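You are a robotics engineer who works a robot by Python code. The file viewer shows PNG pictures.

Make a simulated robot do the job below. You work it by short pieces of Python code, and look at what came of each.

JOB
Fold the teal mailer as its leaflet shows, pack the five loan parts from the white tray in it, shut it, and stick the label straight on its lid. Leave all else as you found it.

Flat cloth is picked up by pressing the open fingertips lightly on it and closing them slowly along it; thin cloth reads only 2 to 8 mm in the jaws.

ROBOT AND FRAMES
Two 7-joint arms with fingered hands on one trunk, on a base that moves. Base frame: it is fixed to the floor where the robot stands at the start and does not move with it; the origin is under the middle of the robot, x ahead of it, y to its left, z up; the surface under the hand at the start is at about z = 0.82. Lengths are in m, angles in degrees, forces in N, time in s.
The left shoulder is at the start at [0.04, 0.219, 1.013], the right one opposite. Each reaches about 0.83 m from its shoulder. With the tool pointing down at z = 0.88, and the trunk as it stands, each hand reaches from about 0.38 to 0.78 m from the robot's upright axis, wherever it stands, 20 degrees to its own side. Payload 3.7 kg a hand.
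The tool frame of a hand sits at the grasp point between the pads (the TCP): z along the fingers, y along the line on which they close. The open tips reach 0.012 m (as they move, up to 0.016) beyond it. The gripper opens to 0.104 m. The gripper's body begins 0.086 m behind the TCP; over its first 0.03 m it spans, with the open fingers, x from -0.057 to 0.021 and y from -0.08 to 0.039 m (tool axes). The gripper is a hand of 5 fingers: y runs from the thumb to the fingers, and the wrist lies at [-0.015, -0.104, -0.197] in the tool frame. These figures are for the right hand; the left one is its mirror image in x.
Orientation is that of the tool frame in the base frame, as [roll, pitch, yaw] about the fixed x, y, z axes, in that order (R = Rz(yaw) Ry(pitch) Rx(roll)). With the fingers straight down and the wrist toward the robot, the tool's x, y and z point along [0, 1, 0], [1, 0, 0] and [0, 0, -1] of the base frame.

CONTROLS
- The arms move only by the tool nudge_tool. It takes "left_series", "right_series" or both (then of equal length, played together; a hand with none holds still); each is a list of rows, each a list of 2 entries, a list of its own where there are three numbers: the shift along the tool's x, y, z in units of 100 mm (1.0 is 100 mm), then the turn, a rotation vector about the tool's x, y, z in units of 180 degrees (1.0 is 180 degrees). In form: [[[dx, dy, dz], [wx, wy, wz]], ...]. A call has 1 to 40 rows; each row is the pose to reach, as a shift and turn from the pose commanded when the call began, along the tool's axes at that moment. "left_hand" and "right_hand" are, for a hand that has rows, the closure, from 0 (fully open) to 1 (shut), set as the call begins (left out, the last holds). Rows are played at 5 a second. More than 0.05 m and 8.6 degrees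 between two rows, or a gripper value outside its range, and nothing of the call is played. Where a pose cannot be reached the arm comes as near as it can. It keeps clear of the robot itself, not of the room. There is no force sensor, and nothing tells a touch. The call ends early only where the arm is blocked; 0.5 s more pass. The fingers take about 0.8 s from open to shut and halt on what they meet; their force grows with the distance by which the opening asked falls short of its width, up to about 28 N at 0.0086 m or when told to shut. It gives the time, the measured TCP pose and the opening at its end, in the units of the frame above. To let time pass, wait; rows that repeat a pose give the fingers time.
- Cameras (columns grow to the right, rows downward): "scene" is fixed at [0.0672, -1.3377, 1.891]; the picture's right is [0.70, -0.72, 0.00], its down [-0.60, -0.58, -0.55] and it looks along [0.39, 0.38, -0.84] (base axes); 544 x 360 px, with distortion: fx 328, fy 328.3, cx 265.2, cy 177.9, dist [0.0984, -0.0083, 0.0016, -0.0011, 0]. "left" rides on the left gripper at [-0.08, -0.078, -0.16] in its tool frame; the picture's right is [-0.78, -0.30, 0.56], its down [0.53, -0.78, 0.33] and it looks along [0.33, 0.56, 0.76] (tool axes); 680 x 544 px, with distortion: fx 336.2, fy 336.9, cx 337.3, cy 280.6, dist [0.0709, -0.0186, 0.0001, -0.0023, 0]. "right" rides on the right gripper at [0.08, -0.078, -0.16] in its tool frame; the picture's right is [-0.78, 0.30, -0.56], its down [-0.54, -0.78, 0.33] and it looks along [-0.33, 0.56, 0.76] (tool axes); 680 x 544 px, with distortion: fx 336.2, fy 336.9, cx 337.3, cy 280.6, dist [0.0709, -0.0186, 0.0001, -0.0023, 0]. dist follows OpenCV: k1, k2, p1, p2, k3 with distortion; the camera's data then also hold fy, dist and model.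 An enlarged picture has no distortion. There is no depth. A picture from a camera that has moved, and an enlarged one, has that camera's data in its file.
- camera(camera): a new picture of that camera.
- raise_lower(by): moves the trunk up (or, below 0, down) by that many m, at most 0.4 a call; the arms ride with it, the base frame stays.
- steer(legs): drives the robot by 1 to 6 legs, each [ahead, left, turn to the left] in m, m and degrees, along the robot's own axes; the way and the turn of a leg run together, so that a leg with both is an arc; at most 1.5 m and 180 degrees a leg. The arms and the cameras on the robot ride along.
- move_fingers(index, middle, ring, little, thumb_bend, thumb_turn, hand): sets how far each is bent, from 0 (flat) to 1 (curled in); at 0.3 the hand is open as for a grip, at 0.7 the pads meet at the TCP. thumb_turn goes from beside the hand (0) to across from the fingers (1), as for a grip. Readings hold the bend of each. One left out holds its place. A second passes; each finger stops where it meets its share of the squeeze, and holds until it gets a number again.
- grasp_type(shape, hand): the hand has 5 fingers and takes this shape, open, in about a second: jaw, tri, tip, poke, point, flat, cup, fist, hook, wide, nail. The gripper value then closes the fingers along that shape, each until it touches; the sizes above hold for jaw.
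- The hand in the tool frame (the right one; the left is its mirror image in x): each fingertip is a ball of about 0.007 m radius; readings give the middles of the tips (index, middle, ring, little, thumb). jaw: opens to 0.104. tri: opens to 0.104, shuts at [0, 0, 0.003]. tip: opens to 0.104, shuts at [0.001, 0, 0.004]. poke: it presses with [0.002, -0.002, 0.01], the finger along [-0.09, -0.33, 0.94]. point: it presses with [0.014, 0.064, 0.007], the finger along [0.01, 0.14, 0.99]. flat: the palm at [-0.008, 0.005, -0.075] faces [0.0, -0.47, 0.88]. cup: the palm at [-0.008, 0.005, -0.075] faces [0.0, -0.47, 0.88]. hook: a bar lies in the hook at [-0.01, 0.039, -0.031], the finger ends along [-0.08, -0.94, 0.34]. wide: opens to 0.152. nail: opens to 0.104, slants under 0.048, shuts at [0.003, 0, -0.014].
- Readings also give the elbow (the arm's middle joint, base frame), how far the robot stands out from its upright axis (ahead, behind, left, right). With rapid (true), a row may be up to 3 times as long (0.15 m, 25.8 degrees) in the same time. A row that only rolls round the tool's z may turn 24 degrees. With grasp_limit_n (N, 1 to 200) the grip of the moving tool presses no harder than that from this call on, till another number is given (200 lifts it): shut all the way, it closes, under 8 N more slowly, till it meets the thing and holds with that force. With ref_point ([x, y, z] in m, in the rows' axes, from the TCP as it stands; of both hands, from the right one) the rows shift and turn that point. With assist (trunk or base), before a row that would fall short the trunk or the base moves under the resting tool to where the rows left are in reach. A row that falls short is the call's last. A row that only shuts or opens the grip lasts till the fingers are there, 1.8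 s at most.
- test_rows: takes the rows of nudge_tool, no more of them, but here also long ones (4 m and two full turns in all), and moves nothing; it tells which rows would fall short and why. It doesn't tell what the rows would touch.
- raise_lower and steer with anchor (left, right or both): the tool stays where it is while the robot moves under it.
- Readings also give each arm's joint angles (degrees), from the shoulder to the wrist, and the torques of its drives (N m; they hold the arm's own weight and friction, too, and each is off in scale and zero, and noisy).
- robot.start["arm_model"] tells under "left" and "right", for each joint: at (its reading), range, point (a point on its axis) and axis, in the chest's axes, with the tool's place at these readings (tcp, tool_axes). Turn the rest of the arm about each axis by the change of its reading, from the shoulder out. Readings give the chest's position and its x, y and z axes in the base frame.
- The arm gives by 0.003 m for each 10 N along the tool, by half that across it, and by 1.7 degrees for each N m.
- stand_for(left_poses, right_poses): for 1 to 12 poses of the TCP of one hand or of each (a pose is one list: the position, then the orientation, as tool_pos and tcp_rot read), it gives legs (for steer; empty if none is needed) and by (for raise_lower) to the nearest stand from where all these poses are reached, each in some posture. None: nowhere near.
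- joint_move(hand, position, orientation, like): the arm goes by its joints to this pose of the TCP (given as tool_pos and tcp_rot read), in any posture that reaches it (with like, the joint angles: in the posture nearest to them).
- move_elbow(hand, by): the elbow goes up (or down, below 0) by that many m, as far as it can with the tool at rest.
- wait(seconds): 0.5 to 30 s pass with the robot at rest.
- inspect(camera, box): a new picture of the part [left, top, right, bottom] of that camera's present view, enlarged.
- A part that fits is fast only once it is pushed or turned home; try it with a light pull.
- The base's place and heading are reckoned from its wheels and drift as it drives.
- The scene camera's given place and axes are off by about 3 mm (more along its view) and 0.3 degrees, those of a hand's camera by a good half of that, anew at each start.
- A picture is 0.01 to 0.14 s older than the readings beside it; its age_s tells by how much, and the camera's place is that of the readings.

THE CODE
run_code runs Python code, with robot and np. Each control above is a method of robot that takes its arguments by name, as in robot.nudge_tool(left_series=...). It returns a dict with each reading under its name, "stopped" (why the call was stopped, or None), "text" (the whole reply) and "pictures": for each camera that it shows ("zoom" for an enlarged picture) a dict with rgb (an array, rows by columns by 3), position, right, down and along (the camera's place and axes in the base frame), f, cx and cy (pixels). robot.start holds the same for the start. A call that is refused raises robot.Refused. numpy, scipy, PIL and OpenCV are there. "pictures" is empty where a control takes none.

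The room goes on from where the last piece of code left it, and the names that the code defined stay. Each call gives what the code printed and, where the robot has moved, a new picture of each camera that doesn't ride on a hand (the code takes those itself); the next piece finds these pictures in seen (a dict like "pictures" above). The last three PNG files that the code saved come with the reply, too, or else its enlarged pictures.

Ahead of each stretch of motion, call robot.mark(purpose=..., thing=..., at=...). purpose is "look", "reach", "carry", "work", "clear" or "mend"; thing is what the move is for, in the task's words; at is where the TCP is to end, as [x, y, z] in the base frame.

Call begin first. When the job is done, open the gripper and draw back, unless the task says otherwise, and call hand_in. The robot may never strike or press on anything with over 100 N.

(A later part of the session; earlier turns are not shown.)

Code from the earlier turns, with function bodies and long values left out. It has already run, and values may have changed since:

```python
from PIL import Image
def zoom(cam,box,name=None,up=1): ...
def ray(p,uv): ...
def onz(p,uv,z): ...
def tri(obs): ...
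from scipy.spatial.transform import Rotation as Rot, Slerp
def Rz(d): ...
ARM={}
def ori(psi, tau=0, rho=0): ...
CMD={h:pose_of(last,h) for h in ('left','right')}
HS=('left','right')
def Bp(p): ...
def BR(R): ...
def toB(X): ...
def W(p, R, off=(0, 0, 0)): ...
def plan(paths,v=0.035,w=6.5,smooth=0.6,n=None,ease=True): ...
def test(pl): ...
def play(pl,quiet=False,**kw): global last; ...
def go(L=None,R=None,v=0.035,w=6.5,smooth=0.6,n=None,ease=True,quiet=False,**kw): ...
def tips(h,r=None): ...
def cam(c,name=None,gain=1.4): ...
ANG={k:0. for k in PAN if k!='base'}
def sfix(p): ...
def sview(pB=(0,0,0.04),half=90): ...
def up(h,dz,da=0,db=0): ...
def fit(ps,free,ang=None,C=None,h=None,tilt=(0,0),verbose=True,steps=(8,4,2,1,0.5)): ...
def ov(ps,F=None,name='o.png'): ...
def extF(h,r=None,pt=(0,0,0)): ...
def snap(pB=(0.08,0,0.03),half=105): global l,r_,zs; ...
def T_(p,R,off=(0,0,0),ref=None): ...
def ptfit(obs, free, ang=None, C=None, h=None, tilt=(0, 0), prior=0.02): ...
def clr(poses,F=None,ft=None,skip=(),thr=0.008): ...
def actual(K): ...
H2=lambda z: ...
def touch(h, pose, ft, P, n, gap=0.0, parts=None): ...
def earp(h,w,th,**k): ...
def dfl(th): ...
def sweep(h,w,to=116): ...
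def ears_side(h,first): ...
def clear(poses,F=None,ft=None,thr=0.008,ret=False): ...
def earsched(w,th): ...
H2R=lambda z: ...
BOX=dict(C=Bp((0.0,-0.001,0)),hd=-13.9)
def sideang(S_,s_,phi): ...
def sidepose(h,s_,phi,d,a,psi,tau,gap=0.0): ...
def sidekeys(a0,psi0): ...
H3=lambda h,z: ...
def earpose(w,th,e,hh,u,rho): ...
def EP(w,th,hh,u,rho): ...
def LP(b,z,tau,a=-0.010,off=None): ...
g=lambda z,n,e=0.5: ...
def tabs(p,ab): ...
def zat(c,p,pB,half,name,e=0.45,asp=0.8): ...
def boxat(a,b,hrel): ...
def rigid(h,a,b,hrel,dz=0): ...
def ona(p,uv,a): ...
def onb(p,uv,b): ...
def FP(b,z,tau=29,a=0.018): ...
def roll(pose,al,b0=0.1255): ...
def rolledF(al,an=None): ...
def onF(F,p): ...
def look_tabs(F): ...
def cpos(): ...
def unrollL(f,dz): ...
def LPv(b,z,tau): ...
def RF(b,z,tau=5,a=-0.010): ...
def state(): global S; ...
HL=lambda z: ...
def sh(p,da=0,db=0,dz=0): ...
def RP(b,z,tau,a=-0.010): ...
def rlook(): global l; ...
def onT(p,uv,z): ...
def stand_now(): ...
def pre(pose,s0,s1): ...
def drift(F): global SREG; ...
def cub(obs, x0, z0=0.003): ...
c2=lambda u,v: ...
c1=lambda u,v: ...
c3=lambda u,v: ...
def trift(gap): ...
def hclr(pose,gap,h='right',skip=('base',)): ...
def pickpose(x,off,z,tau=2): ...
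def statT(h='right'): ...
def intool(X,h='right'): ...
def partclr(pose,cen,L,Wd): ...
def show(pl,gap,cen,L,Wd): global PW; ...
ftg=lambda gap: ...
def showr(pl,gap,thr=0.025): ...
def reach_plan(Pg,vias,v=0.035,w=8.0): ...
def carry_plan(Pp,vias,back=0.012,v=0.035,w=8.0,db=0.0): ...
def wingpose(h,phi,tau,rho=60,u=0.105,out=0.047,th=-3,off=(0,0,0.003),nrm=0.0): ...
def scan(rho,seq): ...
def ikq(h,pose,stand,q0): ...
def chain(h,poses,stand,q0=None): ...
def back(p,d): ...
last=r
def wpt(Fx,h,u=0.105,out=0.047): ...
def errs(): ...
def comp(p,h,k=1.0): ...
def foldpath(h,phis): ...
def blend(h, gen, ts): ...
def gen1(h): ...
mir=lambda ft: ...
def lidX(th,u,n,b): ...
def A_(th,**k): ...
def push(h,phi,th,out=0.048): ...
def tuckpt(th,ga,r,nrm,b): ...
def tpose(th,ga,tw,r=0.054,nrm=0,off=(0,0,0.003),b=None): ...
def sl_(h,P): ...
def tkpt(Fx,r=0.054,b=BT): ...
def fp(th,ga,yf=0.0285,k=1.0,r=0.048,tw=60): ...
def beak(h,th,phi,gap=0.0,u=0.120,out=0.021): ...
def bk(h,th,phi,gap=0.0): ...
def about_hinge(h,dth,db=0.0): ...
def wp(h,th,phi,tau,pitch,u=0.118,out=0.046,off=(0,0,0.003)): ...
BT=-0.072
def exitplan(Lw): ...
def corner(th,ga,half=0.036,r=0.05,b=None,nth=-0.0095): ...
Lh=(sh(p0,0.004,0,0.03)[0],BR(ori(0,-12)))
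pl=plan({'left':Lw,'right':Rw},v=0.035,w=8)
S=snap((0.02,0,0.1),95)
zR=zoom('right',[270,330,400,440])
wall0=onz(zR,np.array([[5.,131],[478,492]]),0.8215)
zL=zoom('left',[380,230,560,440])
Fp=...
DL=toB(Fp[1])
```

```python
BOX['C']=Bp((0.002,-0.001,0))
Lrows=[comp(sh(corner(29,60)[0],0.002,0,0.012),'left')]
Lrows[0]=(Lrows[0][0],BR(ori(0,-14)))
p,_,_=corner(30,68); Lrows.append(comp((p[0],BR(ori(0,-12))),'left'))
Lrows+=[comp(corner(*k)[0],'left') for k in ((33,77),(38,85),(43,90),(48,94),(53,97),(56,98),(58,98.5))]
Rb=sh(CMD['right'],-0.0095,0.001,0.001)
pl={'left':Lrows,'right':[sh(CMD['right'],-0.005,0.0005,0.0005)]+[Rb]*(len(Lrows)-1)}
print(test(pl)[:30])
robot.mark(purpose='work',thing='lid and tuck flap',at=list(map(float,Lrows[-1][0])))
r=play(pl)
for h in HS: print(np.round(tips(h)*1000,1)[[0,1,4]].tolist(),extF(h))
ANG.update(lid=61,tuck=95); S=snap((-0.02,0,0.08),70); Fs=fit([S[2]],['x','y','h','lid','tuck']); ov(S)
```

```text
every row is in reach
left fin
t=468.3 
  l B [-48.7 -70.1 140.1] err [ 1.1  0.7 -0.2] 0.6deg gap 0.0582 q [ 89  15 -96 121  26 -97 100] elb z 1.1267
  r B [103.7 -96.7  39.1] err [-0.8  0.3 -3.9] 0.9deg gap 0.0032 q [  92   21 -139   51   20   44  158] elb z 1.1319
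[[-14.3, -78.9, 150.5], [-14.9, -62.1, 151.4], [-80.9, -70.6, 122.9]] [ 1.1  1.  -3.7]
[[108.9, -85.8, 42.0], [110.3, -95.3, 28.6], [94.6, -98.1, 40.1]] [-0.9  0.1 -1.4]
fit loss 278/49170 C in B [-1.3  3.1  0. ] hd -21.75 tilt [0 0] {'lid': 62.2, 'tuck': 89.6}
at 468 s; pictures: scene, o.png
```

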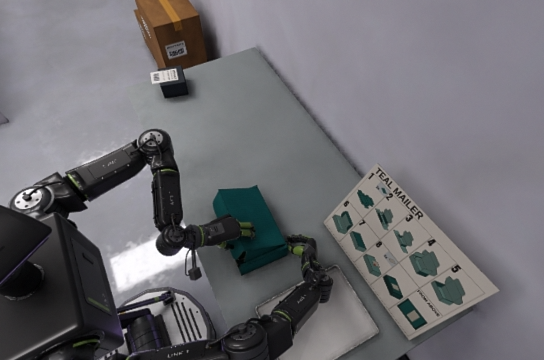

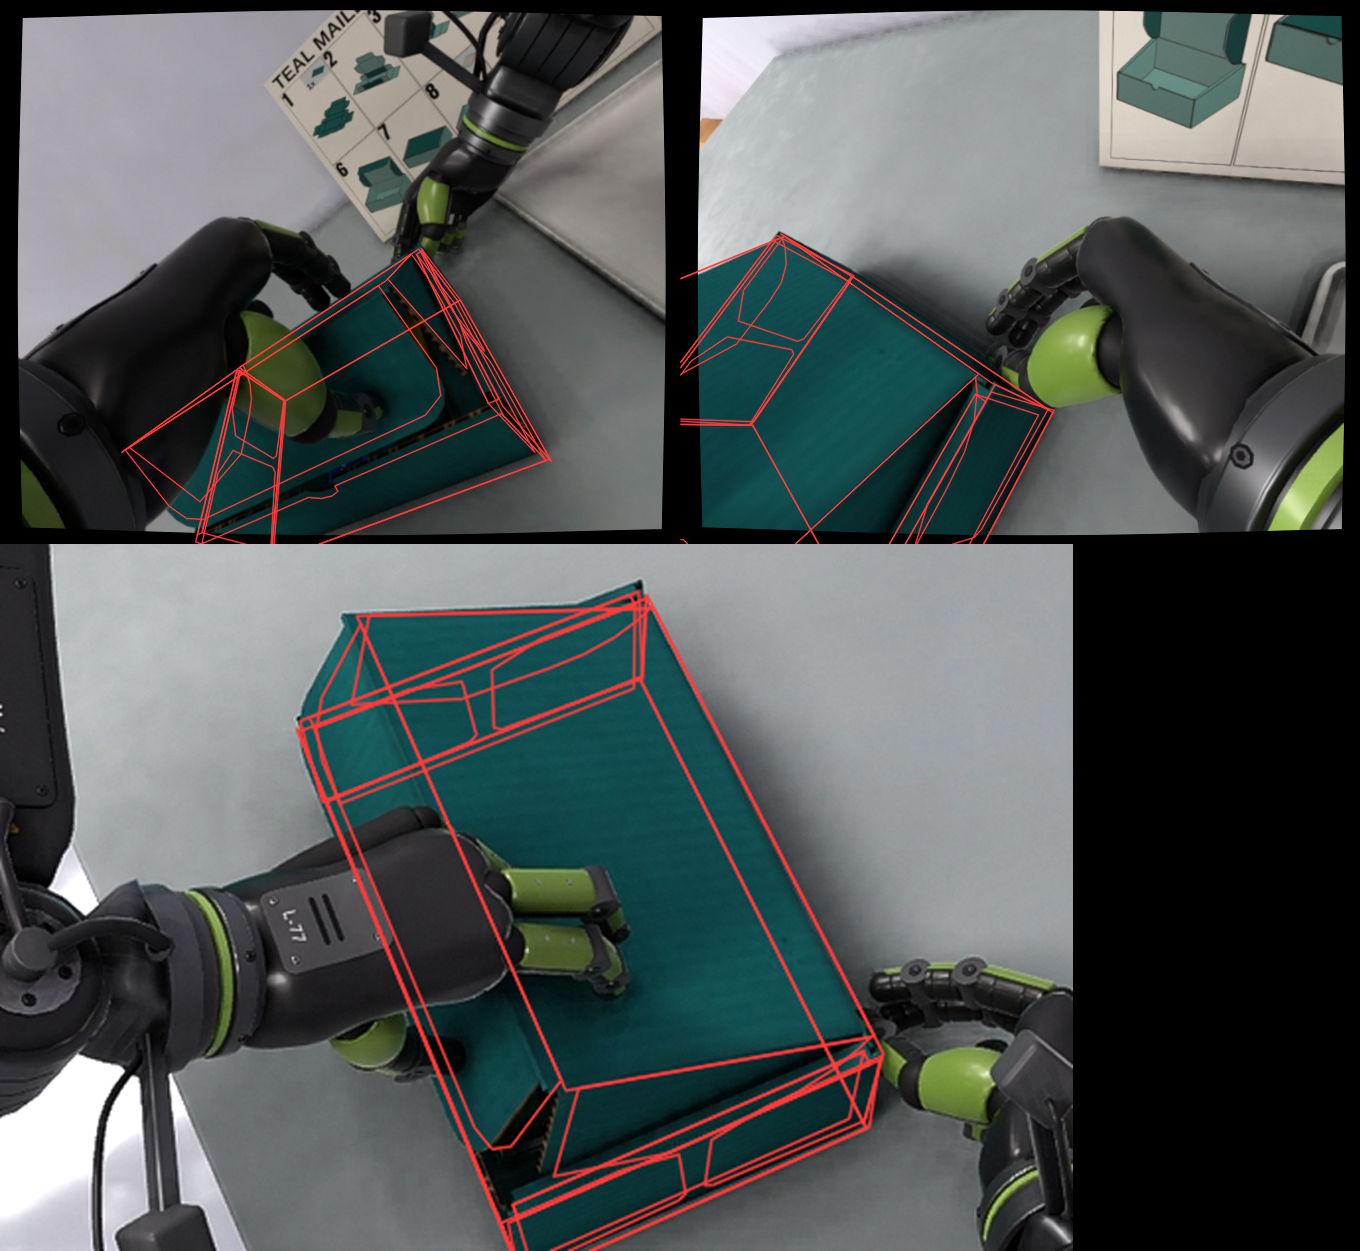

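```python
zL=zoom('left',[350,260,570,480]); g(zL,'z1.png',0.4)
z1=sview((-0.07,-0.10,0.09),20); z2=sview((-0.07,0.10,0.11),20)
Image.fromarray((255*(np.concatenate([z2['rgb'],z1['rgb']],1)/255.)**0.4).astype('uint8')).save('z2.png')
```

```text
at 468 s; pictures: z1.png, z2.png
```

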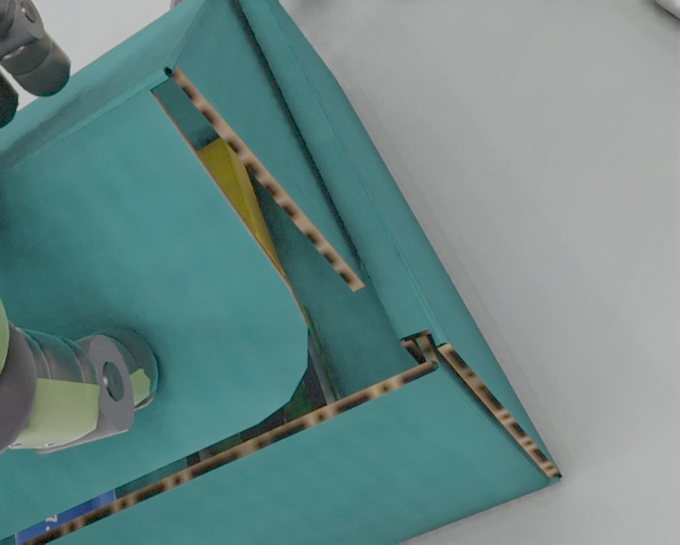

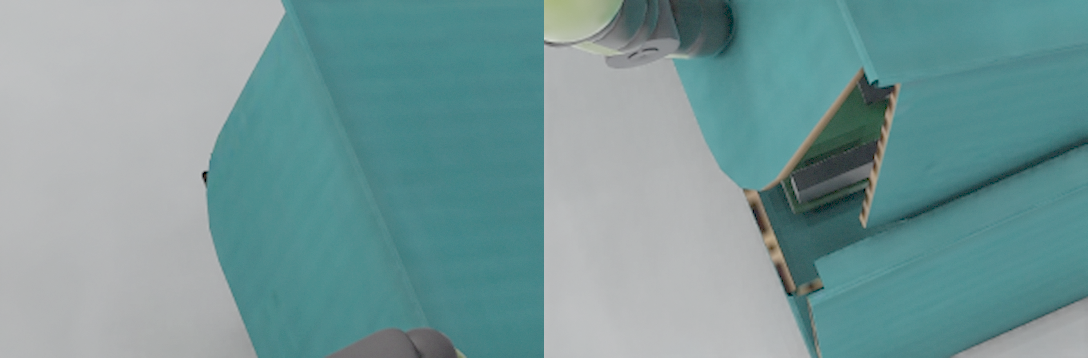

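```python
def azline(p,uv):
    v=ray(p,np.array(uv,float))[0]@Rz(BOX['hd']); o=toB(np.array(p['position'])); return o[[0,2]],v[[0,2]]/np.linalg.norm(v[[0,2]])
def at_z(l,z): o,v=l; return o[0]+v[0]*(z-o[1])/v[1]
for uv in ((432,367),(250,447),(40,539)): print('wall top L',np.round(at_z(azline(zL,uv),0.079)*1000,1))
for uv in ((244,288),(210,200)): print('wall top S',np.round(at_z(azline(z1,uv),0.079)*1000,1))
for z in (0.092,0.097,0.102):
    print(z,'tip L',[np.round(at_z(azline(zL,uv),z)*1000,1) for uv in ((255,425),(170,463),(110,491))],'tip S',[np.round(at_z(azline(z1,uv),z)*1000,1) for uv in ((130,65),(165,145))],np.round(at_z(azline(z2,(240,310)),z)*1000,1))
X,e=tri([(zL,(171,72)),(z1,(331,84))]); print('lid corner',np.round(toB(X)*1000,1),e)
X,e=tri([(zL,(436,366)),(z1,(246,293))]); print('wall corner',np.round(toB(X)*1000,1),e)
X,e=tri([(zL,(358,289)),(z1,(321,224))]); print('wing corner',np.round(toB(X)*1000,1),e)
print('base corner',np.round(toB(onz(zL,np.array([560.,480]),0.822))*1000,1))
```

```text
wall top L -79.7
wall top L -79.4
wall top L -79.1
wall top S -84.2
wall top S -83.7
0.092 tip L [np.float64(-83.0), np.float64(-82.9), np.float64(-83.0)] tip S [np.float64(-89.5), np.float64(-89.0)] -88.0
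0.097 tip L [np.float64(-86.0), np.float64(-85.9), np.float64(-86.1)] tip S [np.float64(-89.7), np.float64(-89.3)] -88.3
0.102 tip L [np.float64(-89.0), np.float64(-88.9), np.float64(-89.1)] tip S [np.float64(-90.0), np.float64(-89.6)] -88.5
lid corner [ -56.2 -113.5  163.6] [0.0016663876369317748, 0.001666387636931901]
wall corner [ -85.  -122.1   88.8] [0.0008418743030902868, 0.0008418743030899603]
wing corner [ -63.9 -115.1   91.6] [0.00059346664083978, 0.0005934666408397225]
base corner [[ -75.4 -124.2    1. ]]
at 468 s; pictures: none, as the robot has not moved
```

```python
BOX['C']=Bp((0.005,0,0)); E=errs()
print(np.round((comp(corner(59,90)[0],'left')[0]-CMD['left'][0])@Rz(BOX['hd'])*1000,1))
Lrows=[comp(corner(*k)[0],'left') for k in ((59,95),(60,99),(61.5,100.5))]
r=play({'left':Lrows})
for h in HS: print(np.round(tips(h)*1000,1)[[0,1,4]].tolist(),extF(h))
zL=zoom('left',[350,260,570,480]); g(zL,'z1.png',0.4)
z1=sview((-0.075,-0.10,0.09),20); z2=sview((-0.075,0.10,0.10),20)
Image.fromarray((255*(np.concatenate([z2['rgb'],z1['rgb']],1)/255.)**0.4).astype('uint8')).save('z2.png')
```

```text
[ 0.7 -1.9 -0.2]
t=469.3 
  l B [-47.4 -73.  129.6] err [ 1.9 -0.3  0.2] 0.6deg gap 0.0582 q [ 87  14 -99 121  20 -97 102] elb z 1.118
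  r B [ 98.6 -96.7  39.2] err [-0.9  0.3 -3.8] 0.9deg gap 0.0029 q [  92   21 -139   50   20   44  158] elb z 1.1319
[[-13.8, -81.9, 142.2], [-14.3, -65.1, 143.1], [-79.4, -72.2, 109.7]] [ 1.9  1.  -2.9]
[[103.8, -85.9, 42.1], [105.2, -95.4, 28.7], [89.5, -98.1, 40.2]] [-2.3 -0.4 -1.1]
at 469 s; pictures: scene, z1.png, z2.png
```

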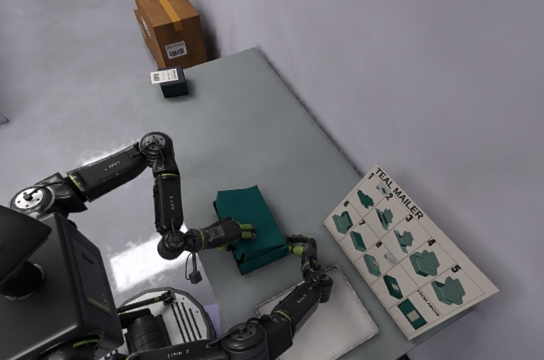

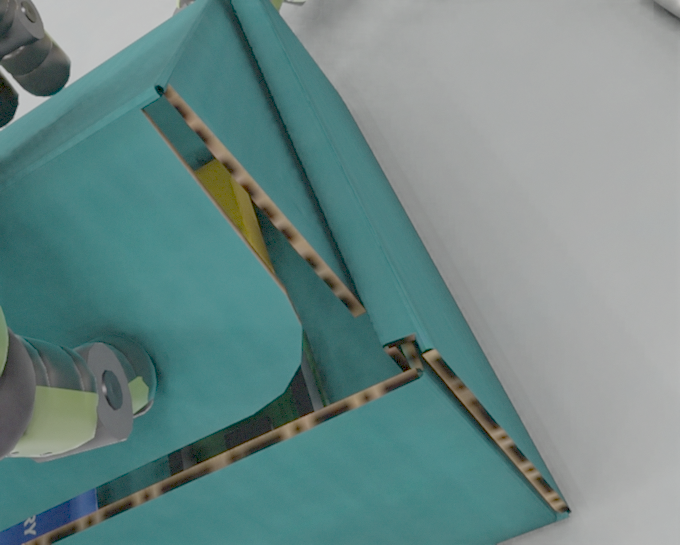

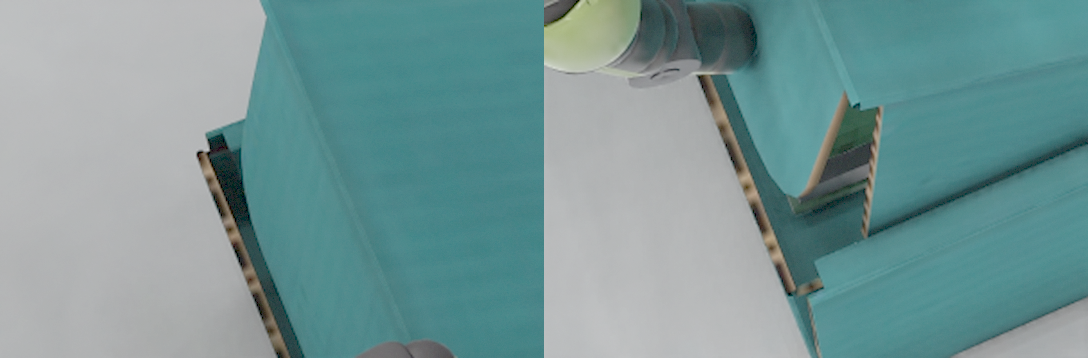

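```python
Lrows=[comp(corner(*k)[0],'left') for k in ((63.5,100.5),(66,99.5),(68,98))]
r=play({'left':Lrows})
for h in HS: print(np.round(tips(h)*1000,1)[[0,1,4]].tolist(),extF(h))
zL=zoom('left',[350,260,570,480]); g(zL,'z1.png',0.4)
z1=sview((-0.075,-0.10,0.09),20); z2=sview((-0.075,0.10,0.10),20)
Image.fromarray((255*(np.concatenate([z2['rgb'],z1['rgb']],1)/255.)**0.4).astype('uint8')).save('z2.png')
```

```text
t=470.6 
  l B [-54.5 -72.5 116.3] err [1.7 0.2 1.5] 0.6deg gap 0.0581 q [  84   13 -105  123    9 -101  106] elb z 1.0998
  r B [100.5 -98.2  39.1] err [ 1.  -1.2 -3.9] 1.0deg gap 0.0028 q [  92   21 -138   51   18   44  158] elb z 1.1302
[[-22.4, -81.2, 132.5], [-23.1, -64.4, 133.3], [-82.2, -73.4, 93.6]] [ 1.9  0.4 -3.7]
[[105.7, -87.4, 42.0], [107.1, -96.9, 28.6], [90.8, -99.1, 38.7]] [-2.4 -0.1 -0.2]
at 471 s; pictures: scene, z1.png, z2.png
```

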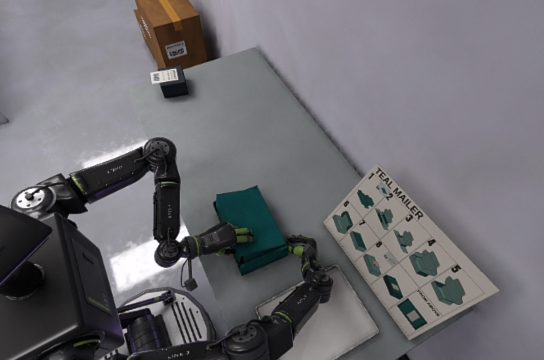

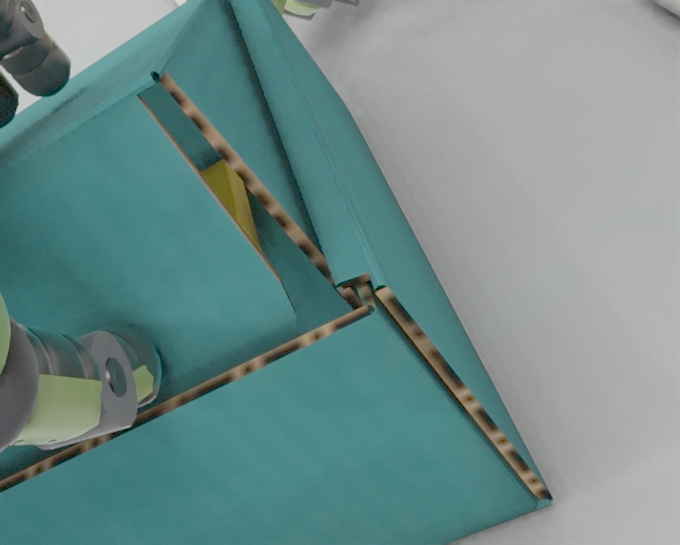

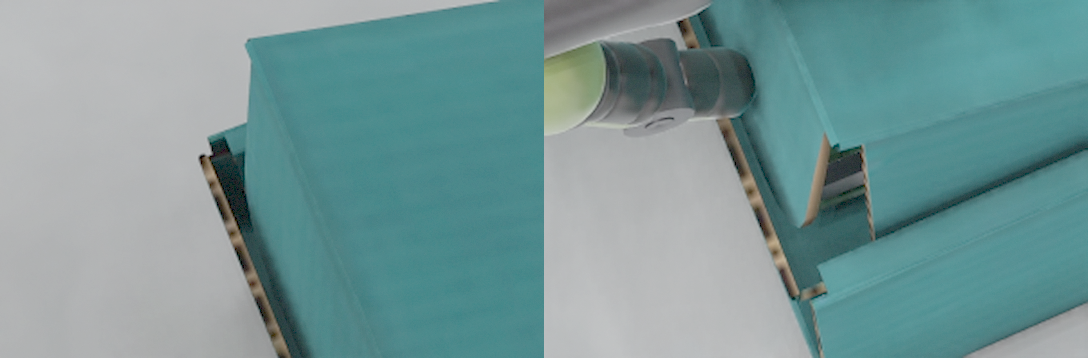

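```python
E=errs()
def fpress(th,u,zt):
    Pf=lidX(th,u,-0.008,BT); tw=np.degrees(np.arcsin((Pf[2]-zt)/0.072))+0.8
    return W(Pf,ori(0,tw),(0,0.036,0.004))
seq=[(70,0.120,0.0945),(74,0.119,0.096),(79,0.117,0.098),(84,0.116,0.10),(88,0.115,0.10),(91,0.115,0.10)]
Lrows=[comp(fpress(*k),'left') for k in seq]
for k in seq:
    p=fpress(*k); print(k,np.round(toB(p[0]+p[1]@[0,-0.036,0.003])*1000),clr({'left':p},F=A_(k[0],tuck=np.interp(k[0],[68,80,90],[94,88,85])),thr=0.012,skip=('/e',)))
robot.mark(purpose='work',thing='lid',at=list(map(float,Lrows[-1][0])))
r=play({'left':Lrows})
for h in HS: print(np.round(tips(h)*1000,1)[[0,1,4]].tolist(),extF(h))
ANG.update(lid=93,tuck=85,wL=88,wR=88); S=snap((0,0,0.06),65); ov(S); zL=zoom('left',[330,200,600,470]); g(zL,'z1.png',0.4)
```

```text
(70, 0.12, 0.0945) [-89. -72.  94.] l.thumb/F:6 l.index/lid:0 l.middle/lid:0 l.thumb/tuck:2
(74, 0.119, 0.096) [-95. -72.  96.] l.thumb/F:10 l.index/lid:0 l.middle/lid:1 l.thumb/tuck:10
(79, 0.117, 0.098) [-99. -72.  98.] l.index/lid:0 l.middle/lid:1
(84, 0.116, 0.1) [-101.  -72.  100.] l.index/lid:0 l.middle/lid:1
(88, 0.115, 0.1) [-101.  -72.  100.] l.index/lid:0 l.middle/lid:1
(91, 0.115, 0.1) [-100.  -72.  100.] l.index/lid:0 l.middle/lid:1
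Traceback (most recent call last):
  File "code275", line 10, in <module>
    r=play({'left':Lrows})
  File "code10", line 51, in play
    r=robot.nudge_tool(**{h+'_series':rows(h,p[i:i+40]) for h,p in pl.items()},**kw); last=r; LOG.append(r)
Refused: row 3 steps farther than a row can; nothing moved
at 471 s; pictures: scene
```

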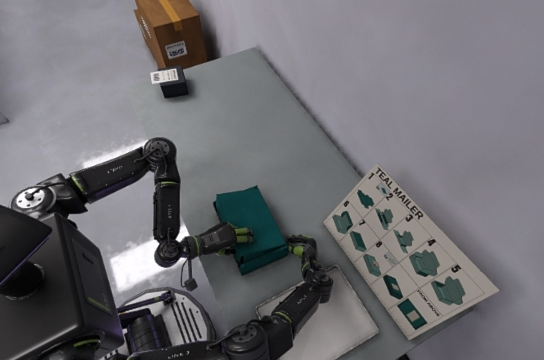

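```python
seq=[(70,0.120,0.0945),(74,0.119,0.0955),(79,0.117,0.096),(84,0.116,0.096),(88,0.115,0.096),(91,0.115,0.096)]
r=go(L=[comp(fpress(*k),'left') for k in seq],v=0.012,w=6.5)
for h in HS: print(np.round(tips(h)*1000,1)[[0,1,4]].tolist(),extF(h))
ANG.update(lid=93,tuck=85,wL=88,wR=88); S=snap((0,0,0.06),65); ov(S); zL=zoom('left',[330,200,600,470]); g(zL,'z1.png',0.4)
```

```text
t=472.6 
  l B [-62.2 -73.   93.9] err [ 4.3 -0.8  1.5] 0.4deg gap 0.0572 q [ 84  14 -86 104  55 -90  83] elb z 1.1106
  r B [ 99.3 -97.5  38.7] err [-0.2 -0.5 -4.3] 1.0deg gap 0.0023 q [  91   21 -138   50   18   44  158] elb z 1.1316
[[-27.4, -81.7, 84.9], [-27.7, -64.2, 84.9], [-98.9, -72.8, 96.3]] [-2.5  0.7 -7.1]
[[104.5, -86.7, 41.6], [105.9, -96.2, 28.2], [88.7, -98.8, 38.9]] [ 0.7  0.3 -0.7]
at 473 s; pictures: scene, o.png, z1.png
```

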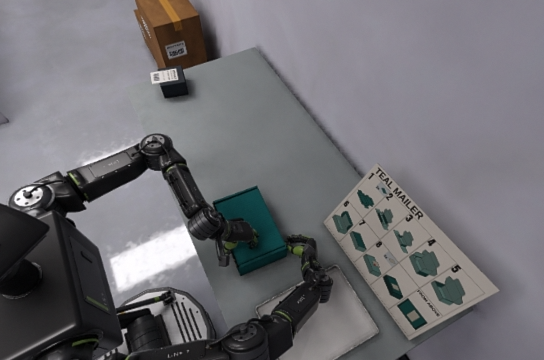

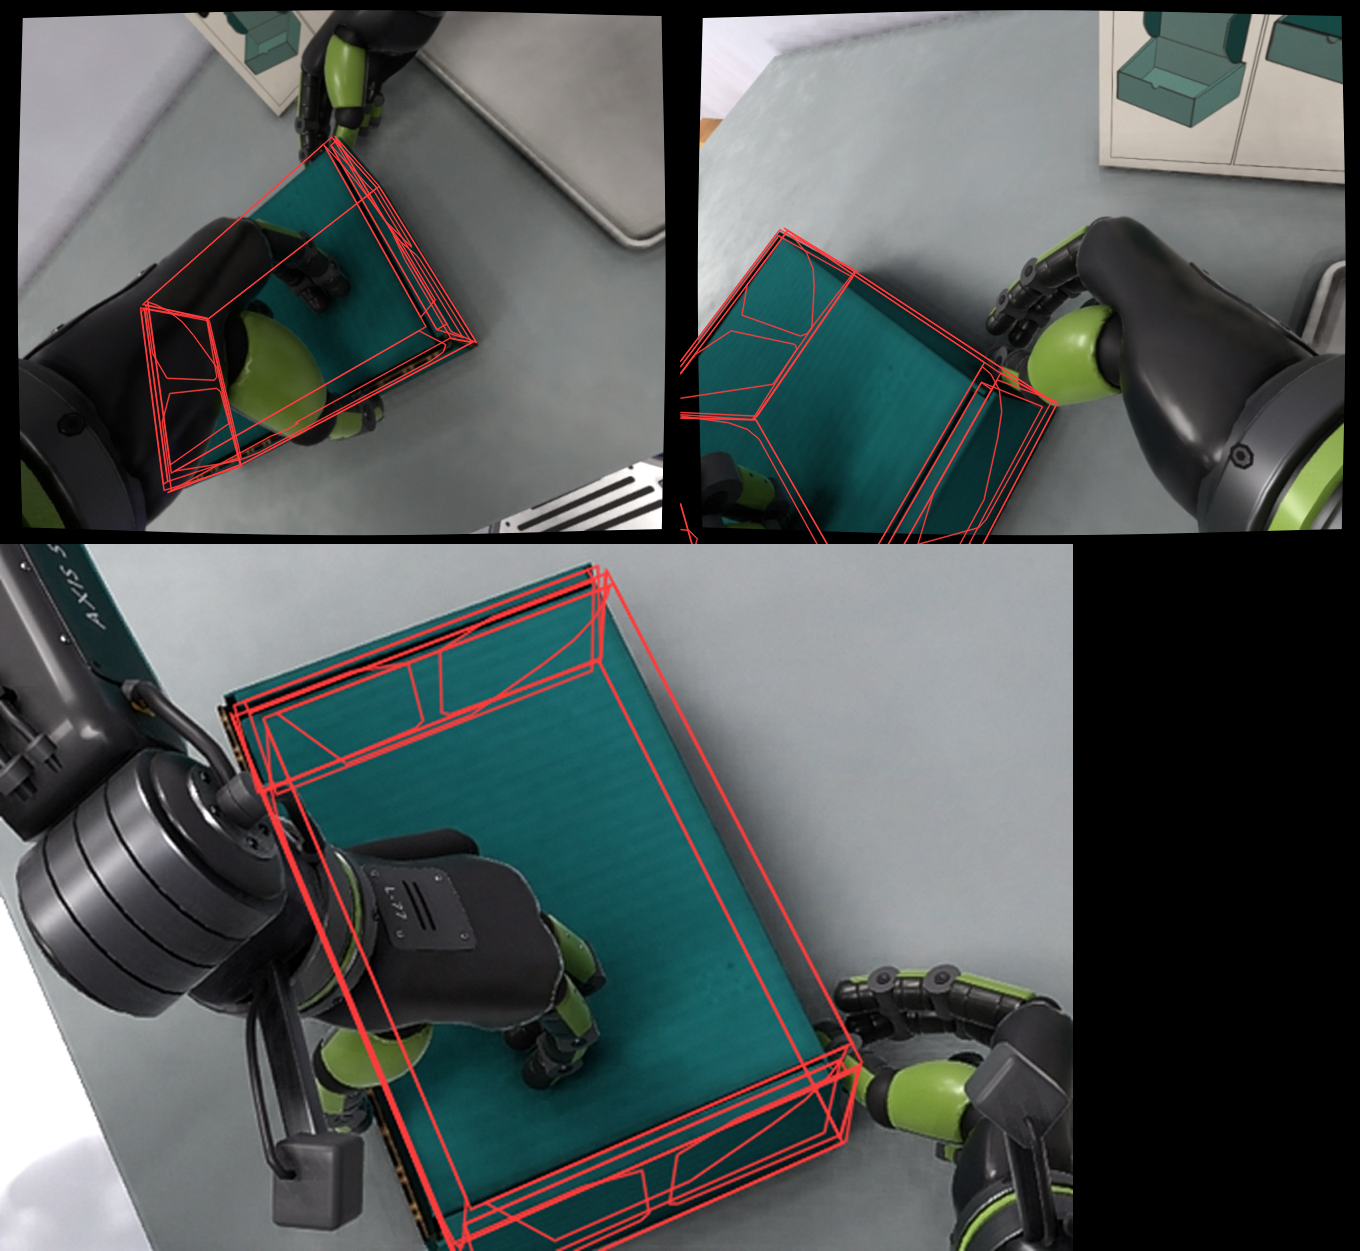

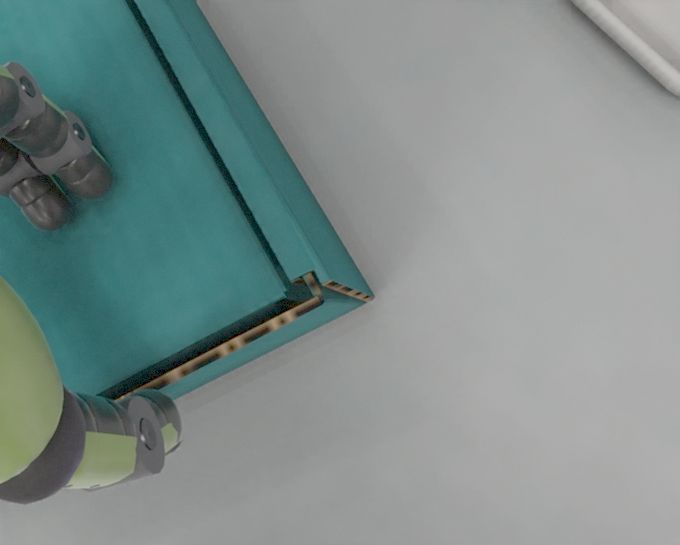

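```python
l=cam('left');r_=cam('right');sc_=cam('scene')
from PIL import Image
Image.fromarray(l['rgb']).save('/tmp/a_left.png');Image.fromarray(r_['rgb']).save('/tmp/a_right.png');Image.fromarray(sc_['rgb']).resize((1088,720)).save('/tmp/a_scene.png')
print(last['text'])
print(stand_now())
```

```text
clock: 472.6
left_tool_pos: [0.2886, -1.0175, 0.9149]
left_tcp_rot: [-172.2, 0.1, 68.0]
left_finger_gap: 0.0572
left_shape: tri
left_bend: [0.48, 0.48, 0.95, 0.96, 0.48, 1.0]
left_fingertips: [[-0.0086, 0.0357, 0.0042], [0.0089, 0.0354, 0.0042], [0.0253, -0.0069, -0.0546], [0.0359, -0.0075, -0.0615], [0.0001, -0.0367, 0.0026]]
left_joint angles: [83.6, 14.5, -86.5, 103.8, 55.2, -89.8, 83.1]
left_joint torques: [18.14, -0.75, 6.63, 0.01, 0.22, 0.18, 0.08]
left_elbow: [0.2832, -0.6863, 1.1106]
right_tool_pos: [0.4294, -1.1003, 0.8597]
right_tcp_rot: [-153.8, -54.3, 67.3]
right_finger_gap: 0.0023
right_shape: tri
right_bend: [0.69, 0.69, 0.95, 0.96, 0.69, 1.0]
right_fingertips: [[0.0087, 0.0077, 0.0042], [-0.0077, 0.0091, 0.0036], [-0.0246, -0.007, -0.0548], [-0.0361, -0.0074, -0.0618], [-0.0007, -0.01, 0.0035]]
right_joint angles: [90.6, 21.1, -137.5, 49.7, 18.0, 43.8, 157.7]
right_joint torques: [19.87, -0.4, 4.03, -3.7, 0.85, 0.21, -0.23]
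right_elbow: [0.0961, -1.2581, 1.1316]
left joints allow a turn about the tool's z of: [160.0, -120.0]
trunk travel left (down, up): [-0.375, 0.096]
robot x, y, heading: [-0.136, -0.8508, -16.9]
stands out: [0.684, 0.355, 0.331, 0.396]
chest position: [-0.1311, -0.8517, 1.1444]
chest axes: [[0.9562, -0.2928, -0.0029], [0.2928, 0.9562, 0.0008], [0.0025, -0.0016, 1.0]]
(np.float64(-0.40611884831459577), np.float64(-0.45278852582105866), 1.1444, np.float64(-0.1522777147909089))
at 473 s; pictures: a_left.png, a_right.png, a_scene.png
```

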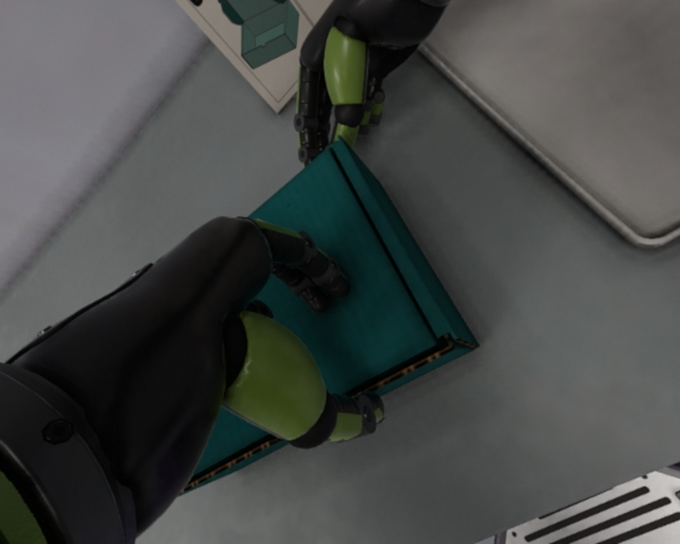

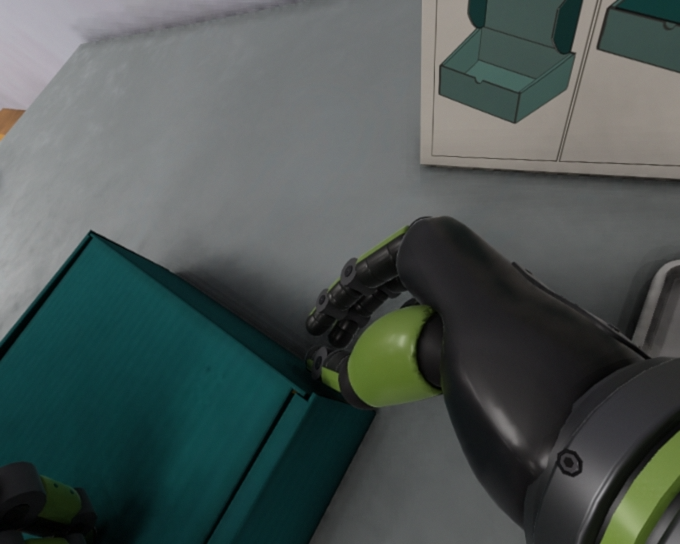

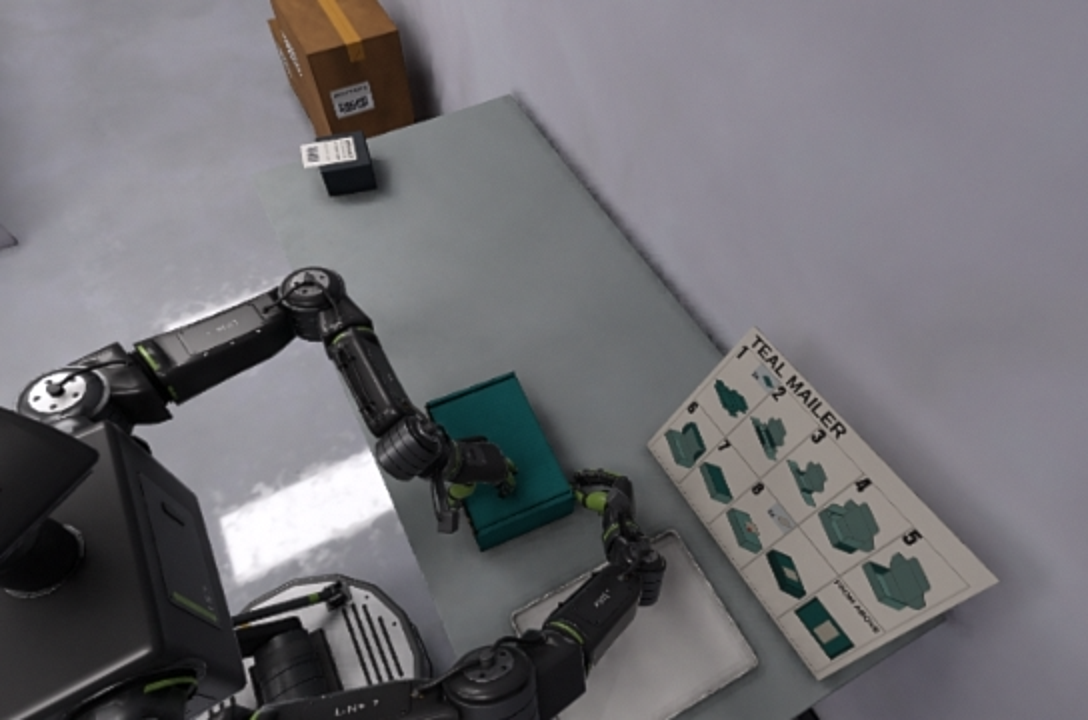

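```python
z1=zoom('scene',[350,235,450,345]); z2=zoom('scene',[135,55,205,105]); z3=zoom('right',[410,0,680,190])
for n,z in [('z1',z1),('z2',z2),('z3',z3)]: Image.fromarray(z['rgb']).save('/tmp/%s.png'%n); print(z['rgb'].shape)
```

```text
(358, 544, 3)
(358, 544, 3)
(545, 680, 3)
at 473 s; pictures: z1.png, z2.png, z3.png
```

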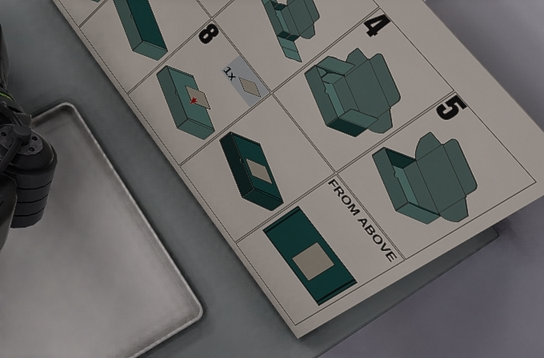

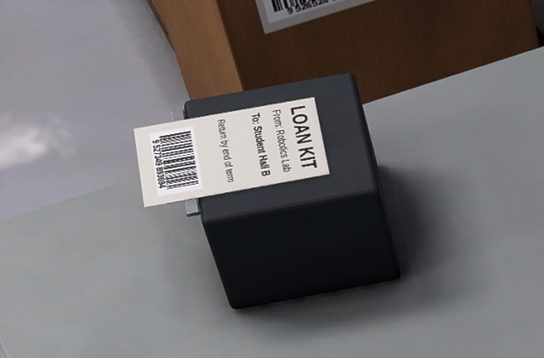

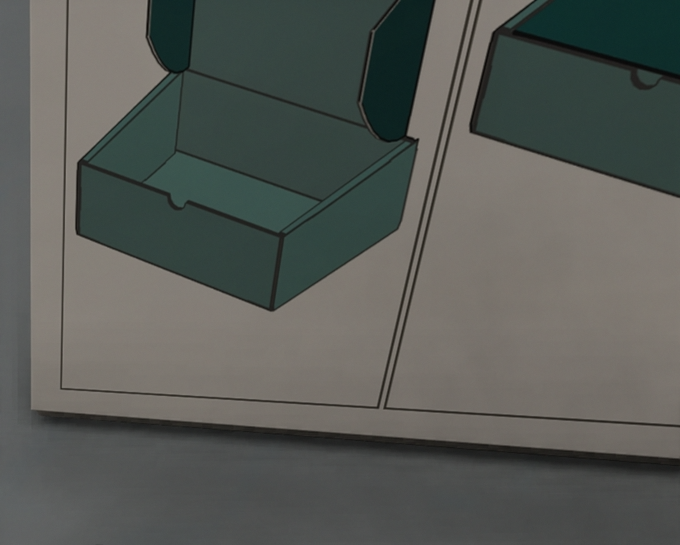

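```python
s0=stand_now(); 
qL=np.array(last['left_joint angles']); qR=np.array(last['right_joint angles'])
# label corners on dispenser from scene
zz=sfix(z2)
for zt in (0.074,):
    print(np.round(onT(zz,[(134,128),(315,97),(330,174),(144,207)],zt)*1000,1))
for tau in (55,65,75):
  for st in [(-0.42,-0.1,1.14,0),(-0.48,-0.1,1.14,0),(-0.48,0.0,1.14,0),(-0.52,-0.05,1.1,0),(-0.48,-0.15,1.1,0)]:
    P=T_((0.06,0.415,0.075),ori(-12.5,tau))
    print(tau,st,chain('left',[P],st,qL))
print()
for tau in (60,70):
  for st in [(-0.42,-0.45,1.14,0),(-0.48,-0.45,1.14,0),(-0.48,-0.5,1.14,0),(-0.52,-0.45,1.1,0),(-0.48,-0.35,1.14,0)]:
    P=W((-0.045,-0.019,0.1),ori(0,tau))
    print(tau,st,chain('left',[P],st,qL))
```

```text
[[ 79.2 458.5  74. ]
 [189.6 430.5  74. ]
 [171.3 357.3  74. ]
 [ 60.6 385.1  74. ]]
55 (-0.42, -0.1, 1.14, 0) 0! q [  36   90  -79   86 -111  -48  172] elb [-0.37  0.44  0.3 ]
55 (-0.48, -0.1, 1.14, 0) 0! q [  72   81 -111   76 -110  -45  172] elb [-0.38  0.43  0.29]
55 (-0.48, 0.0, 1.14, 0) 0! q [ 39  80 -74  95 -94 -35 172] elb [-0.39  0.53  0.27]
55 (-0.52, -0.05, 1.1, 0) 0! q [  76   79 -107   84 -103  -34  172] elb [-0.41  0.48  0.25]
55 (-0.48, -0.15, 1.1, 0) 64 q [ 48  83 -77  68  49  42  40] elb [-0.39  0.38  0.24]
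65 (-0.42, -0.1, 1.14, 0) 0! q [  41   85  -89   80 -106  -62  172] elb [-0.35  0.44  0.28]
65 (-0.48, -0.1, 1.14, 0) 0! q [  61   76 -106   70 -105  -59  172] elb [-0.36  0.43  0.27]
65 (-0.48, 0.0, 1.14, 0) 0! q [ 42  76 -82  90 -97 -51 172] elb [-0.38  0.52  0.25]
65 (-0.52, -0.05, 1.1, 0) 0! q [  66   76 -101   79 -101  -48  172] elb [-0.39  0.47  0.23]
65 (-0.48, -0.15, 1.1, 0) 0! q [  73   79 -114   65 -111  -59  172] elb [-0.37  0.38  0.25]
75 (-0.42, -0.1, 1.14, 0) 0! q [  40   79  -92   73 -103  -76  172] elb [-0.33  0.43  0.26]
75 (-0.48, -0.1, 1.14, 0) 0! q [  53   70 -102   62 -101  -73  172] elb [-0.34  0.41  0.24]
75 (-0.48, 0.0, 1.14, 0) 0! q [ 42  71 -87  82 -99 -65 172] elb [-0.36  0.51  0.23]
75 (-0.52, -0.05, 1.1, 0) 0! q [ 59  71 -99  72 -99 -62 172] elb [-0.38  0.46  0.21]
75 (-0.48, -0.15, 1.1, 0) 0! q [  61   74 -108   57 -104  -72  172] elb [-0.35  0.37  0.22]

60 (-0.42, -0.45, 1.14, 0) 28 q [ 17  17 -58 116 -61 -59  72] elb [-0.28 -0.15  0.03]
60 (-0.48, -0.45, 1.14, 0) 37 q [ 27  17 -58 106 -56 -57  77] elb [-0.29 -0.15  0.05]
60 (-0.48, -0.5, 1.14, 0) 33 q [ 26  26 -56 111 -53 -55  80] elb [-0.3  -0.16  0.06]
60 (-0.52, -0.45, 1.1, 0) 40 q [ 37  17 -59 103 -47 -58  75] elb [-0.29 -0.15  0.04]
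60 (-0.48, -0.35, 1.14, 0) 25 q [ 33   2 -66  92 -59 -64  79] elb [-0.26 -0.14  0.06]
70 (-0.42, -0.45, 1.14, 0) 34 q [ 17  19 -60 110 -79 -57  87] elb [-0.28 -0.15  0.03]
70 (-0.48, -0.45, 1.14, 0) 40 q [ 26  17 -60 100 -74 -55  92] elb [-0.3  -0.15  0.05]
70 (-0.48, -0.5, 1.14, 0) 39 q [ 24  25 -57 105 -73 -53  95] elb [-0.31 -0.16  0.05]
70 (-0.52, -0.45, 1.1, 0) 39 q [ 34  16 -59  98 -66 -54  88] elb [-0.3  -0.16  0.03]
70 (-0.48, -0.35, 1.14, 0) 25 q [ 32   2 -68  86 -75 -63  92] elb [-0.27 -0.13  0.05]
at 473 s; pictures: none, as the robot has not moved
```

```python
print(ARM['left']['rng'])
rng=np.random.default_rng(0)
def sols(h,P,st,n=40):
    o=[]
    for i in range(n):
        A=ARM[h]; q0=rng.uniform(A['rng'][:,0],A['rng'][:,1])*0.7
        q,e,m,el=ikq(h,P,st,q0)
        if e<0.002 and m>8: o.append((m,q,el))
    o.sort(key=lambda x:x[2][2])
    return o
for st in [(-0.48,-0.1,1.14,0),(-0.48,0.05,1.14,0),(-0.48,0.15,1.14,0),(-0.48,-0.1,1.14,25)]:
    P=T_((0.075,0.42,0.075),ori(-14,65)); print(st)
    for m,q,el in sols('left',P,st)[::3]: print('   %2d'%m,np.round(q).astype(int),np.round(el,2))
```

```text
[[ -66.  170.]
 [ -23.  147.]
 [-147.  147.]
 [   2.  144.]
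 [-164.  164.]
 [-115.  115.]
 [-172.  172.]]
(-0.48, -0.1, 1.14, 0)
   44 [ 24  21  51  63  95 -68 -90] [-0.31  0.25  0.06]
   44 [ 25  21  52  63  94 -68 -90] [-0.31  0.25  0.06]
   43 [ 25  21  52  63  93 -69 -90] [-0.31  0.25  0.06]
   52 [ 16  29  35  63 -65  56  87] [-0.35  0.29  0.06]
   58 [ 12  36  26  63 -50  50  82] [-0.37  0.31  0.07]
   61 [  8  44  12  63 -28  44  71] [-0.39  0.35  0.1 ]
   61 [  7  58 -11  63  12  42  49] [-0.4   0.39  0.15]
   61 [ 14  66 -31  63  35  45  37] [-0.39  0.41  0.19]
   19 [  35   72  -68   63 -123  -53 -153] [-0.37  0.42  0.23]
(-0.48, 0.05, 1.14, 0)
   31 [  9   8  33  92  95 -47 -82] [-0.38  0.33  0.01]
   32 [  8   9  32  92  97 -45 -82] [-0.38  0.33  0.01]
   33 [  7  10  31  92  98 -44 -83] [-0.38  0.34  0.01]
   51 [ -2  34   8  92 -35  21  72] [-0.43  0.45  0.06]
   51 [-2 40  1 92 -9 18 50] [-0.43  0.48  0.08]
   51 [-2 44 -2 92  8 18 37] [-0.43  0.49  0.09]
   51 [-2 49 -7 92 25 19 23] [-0.43  0.51  0.11]
   51 [  0  54 -14  92  42  22  10] [-0.42  0.52  0.13]
   51 [  1  57 -18  92  51  25   4] [-0.42  0.53  0.14]
   51 [  6  62 -29  92  64  31  -4] [-0.41  0.55  0.17]
   51 [ 18  69 -48  92  76  38  -9] [-0.39  0.56  0.2 ]
(-0.48, 0.15, 1.14, 0)
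   28 [  1   6  17 102  92 -29 -80] [-0.41  0.41  0.  ]
   32 [  0  10  13 102  96 -25 -80] [-0.42  0.43  0.01]
   33 [  0  10  13 102  96 -24 -80] [-0.42  0.43  0.01]
   33 [  0  10  13 102  96 -24 -80] [-0.42  0.43  0.01]
   41 [ -2  22   3 103 -62  11  87] [-0.43  0.49  0.03]
   41 [ -2  25   1 103 -52   9  79] [-0.43  0.5   0.03]
   41 [ -2  29  -3 103 -19   6  49] [-0.43  0.52  0.04]
   41 [ -1  32  -6 103  15   6  18] [-0.43  0.54  0.05]
   41 [ -1  34  -8 103  30   7   3] [-0.43  0.55  0.05]
   41 [  0  40 -14 103  62  12 -24] [-0.42  0.57  0.07]
   41 [  2  43 -18 103  71  15 -31] [-0.41  0.58  0.08]
   29 [ 23  61 -54 102 -86 -38 143] [-0.37  0.64  0.17]
(-0.48, -0.1, 1.14, 25)
   24 [ 50  17  -3  27 -55  58  68] [-0.35  0.31  0.14]
   24 [ 51  19  -9  27 -48  57  67] [-0.36  0.31  0.14]
   24 [  53    9   33   27   88  -66 -109] [-0.33  0.28  0.14]
   24 [ 51  20 -14  27 -42  56  66] [-0.36  0.31  0.14]
   24 [  53    9   38   27   83  -68 -109] [-0.33  0.28  0.15]
   24 [ 53  24 -35  27 -19  53  61] [-0.37  0.33  0.15]
   24 [  59    4   67   27   55  -74 -112] [-0.31  0.27  0.16]
   24 [ 57  27 -60  27   8  53  54] [-0.37  0.34  0.17]
   24 [ 58  28 -64  27  13  53  52] [-0.37  0.34  0.17]
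   24 [ 58  28 -66  27  14  53  52] [-0.37  0.34  0.17]
   24 [  66   29 -102   27 -129  -57 -136] [-0.36  0.35  0.2 ]
   24 [  67   28 -106   27 -125  -58 -137] [-0.36  0.35  0.2 ]
at 473 s; pictures: none, as the robot has not moved
```

```python
sP=(-0.47,-0.45,1.144,0); sK=(-0.47,0.20,1.144,0)
def chainq(h,poses,stand,q0):
    q=np.array(q0,float)
    for p in poses:
        q,e,m,el=ikq(h,p,stand,q); print('  ',np.round(toB(p[0])*1000).astype(int),'m%d%s'%(m,'!' if e>0.002 else ''),np.round(q).astype(int),np.round(el,2))
    return q
Rr=CMD['right']
for psi,tau in [(45,10),(70,10)]:
    hov=W((0.04,-0.06,0.16),ori(psi,tau))
    wR=[sh(Rr,0.014,-0.006,0.008),sh(Rr,0.02,-0.012,0.085),pre(hov,s0,sP)]
    pl=plan({'right':wR},v=0.04,w=7.5)
    print(psi,tau,len(pl['right']),test(pl)[:400])
    q=chainq('right',pl['right'][::3]+[pl['right'][-1]],s0,qR)
    chainq('right',[W((0.045,-0.019,0.085),ori(psi,tau)),W((-0.045,-0.019,0.085),ori(psi,tau))],sP,q)
```

```text
45 10 13 every row is in reach
right fingertips at the last pose, as now bent (base frame): [[0.454, -1.054, 0.974], [0.461, -1.069, 0.974], [0.445, -1.094, 1.03], [0.447, -1.105, 1.037], [0.441, -1.069, 0.972]]
   [ 108 -101   58] m6 [  87   24 -124   46    2   46  166] [-0.07 -0.78  0.3 ]
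   [ 118 -103  131] m3 [  99   24 -129   51    0   46  169] [-0.07 -0.79  0.36]
   [113 -88 142] m10 [ 108   22 -135   62   -6   34  162] [-0.08 -0.78  0.4 ]
   [108 -72 152] m2 [ 118   16 -144   72   -6   22  152] [-0.09 -0.75  0.45]
   [104 -59 160] m0! [ 125    9 -147   80    1   10  139] [-0.1  -0.71  0.49]
   [104 -59 160] m0! [ 125    9 -147   80    1   10  139] [-0.1  -0.71  0.49]
   [ 45 -19  85] m0! [ 115    2 -147   74   21    5  121] [-0.14 -0.67  0.44]
   [-45 -19  85] m45 [ 71  28 -76  98  50 -55  34] [-0.16 -0.8   0.23]
70 10 14 every row is in reach
right fingertips at the last pose, as now bent (base frame): [[0.448, -1.053, 0.974], [0.462, -1.063, 0.974], [0.458, -1.094, 1.03], [0.464, -1.103, 1.037], [0.443, -1.072, 0.972]]
   [ 109 -101   59] m6 [  87   24 -124   46    2   46  166] [-0.07 -0.78  0.3 ]
   [ 118 -103  131] m4 [  96   24 -125   47   -3   50  167] [-0.07 -0.79  0.34]
   [113 -89 141] m15 [  97   24 -117   50  -18   49  157] [-0.07 -0.78  0.35]
   [109 -75 150] m24 [  98   24 -111   55  -32   47  148] [-0.07 -0.78  0.36]
   [105 -61 159] m31 [  97   24 -103   62  -49   45  141] [-0.07 -0.78  0.36]
   [104 -59 160] m31 [  97   24 -102   63  -52   45  140] [-0.07 -0.78  0.36]
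   [ 45 -19  85] m33 [ 87  17 -99  56 -57  41 138] [-0.12 -0.74  0.31]
   [-45 -19  85] m12 [ 111   18 -135   87  -18   13  127] [-0.14 -0.75  0.42]
at 473 s; pictures: scene
```

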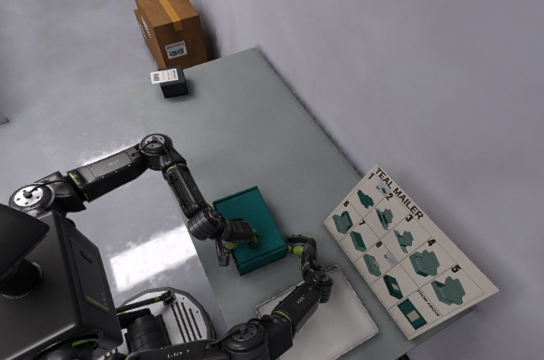

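```python
hov=W((0.10,-0.10,0.17),ori(70,10))
Rmid=(Rot.from_matrix(Rr[1])*Rot.from_rotvec(0.25*Rot.from_matrix(Rr[1].T@hov[1]).as_rotvec())).as_matrix()
wR=[sh(Rr,0.014,-0.006,0.008),(Bp((0.122,-0.108,0.11)),Rmid),hov]
wL=[up('left',0.03),up('left',0.07,-0.01,0.06)]
pl=plan({'left':wL,'right':wR},v=0.03,w=7)
print(len(pl['left']),test(pl)[:300])
for a,b in zip(pl['left'],pl['right']): print(np.round(toB(a[0])*1000).astype(int),np.round(toB(b[0])*1000).astype(int),clr({'left':a,'right':b},thr=0.006))
```

```text
13 every row is in reach
left fingertips at the last pose, as now bent (base frame): [[0.33, -0.979, 0.973], [0.336, -0.962, 0.974], [0.311, -0.934, 1.038], [0.315, -0.924, 1.045], [0.267, -0.943, 0.985]]
right fingertips at the last pose, as now bent (base frame): [[0.429, -1.09, 0.985], [0.443, -1.1,
[-67 -72  97] [ 108 -101   52] l.index/lid:0 l.middle/lid:1 r.thumb/K:-5 r.thumb/lid:5 r.thumb/eKR:-5 r.thumb/sR:-3 r.thumb/rR:6 r.thumb/iR:3 r.thumb/wR:3
[-67 -71 105] [ 116 -105   71] 
[-67 -70 113] [ 119 -106   91] 
[-67 -67 120] [ 121 -107  108] 
[-68 -63 126] [ 119 -107  118] 
[-69 -57 132] [ 117 -106  125] 
[-70 -50 137] [ 114 -105  132] 
[-71 -44 141] [ 111 -104  139] 
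[-72 -37 146] [ 109 -103  146] 
[-74 -30 151] [ 106 -102  153] 
[-75 -22 156] [ 104 -101  160] 
[-76 -15 160] [ 101 -100  167] 
[-76 -12 162] [ 100 -100  170]
at 473 s; pictures: scene
```

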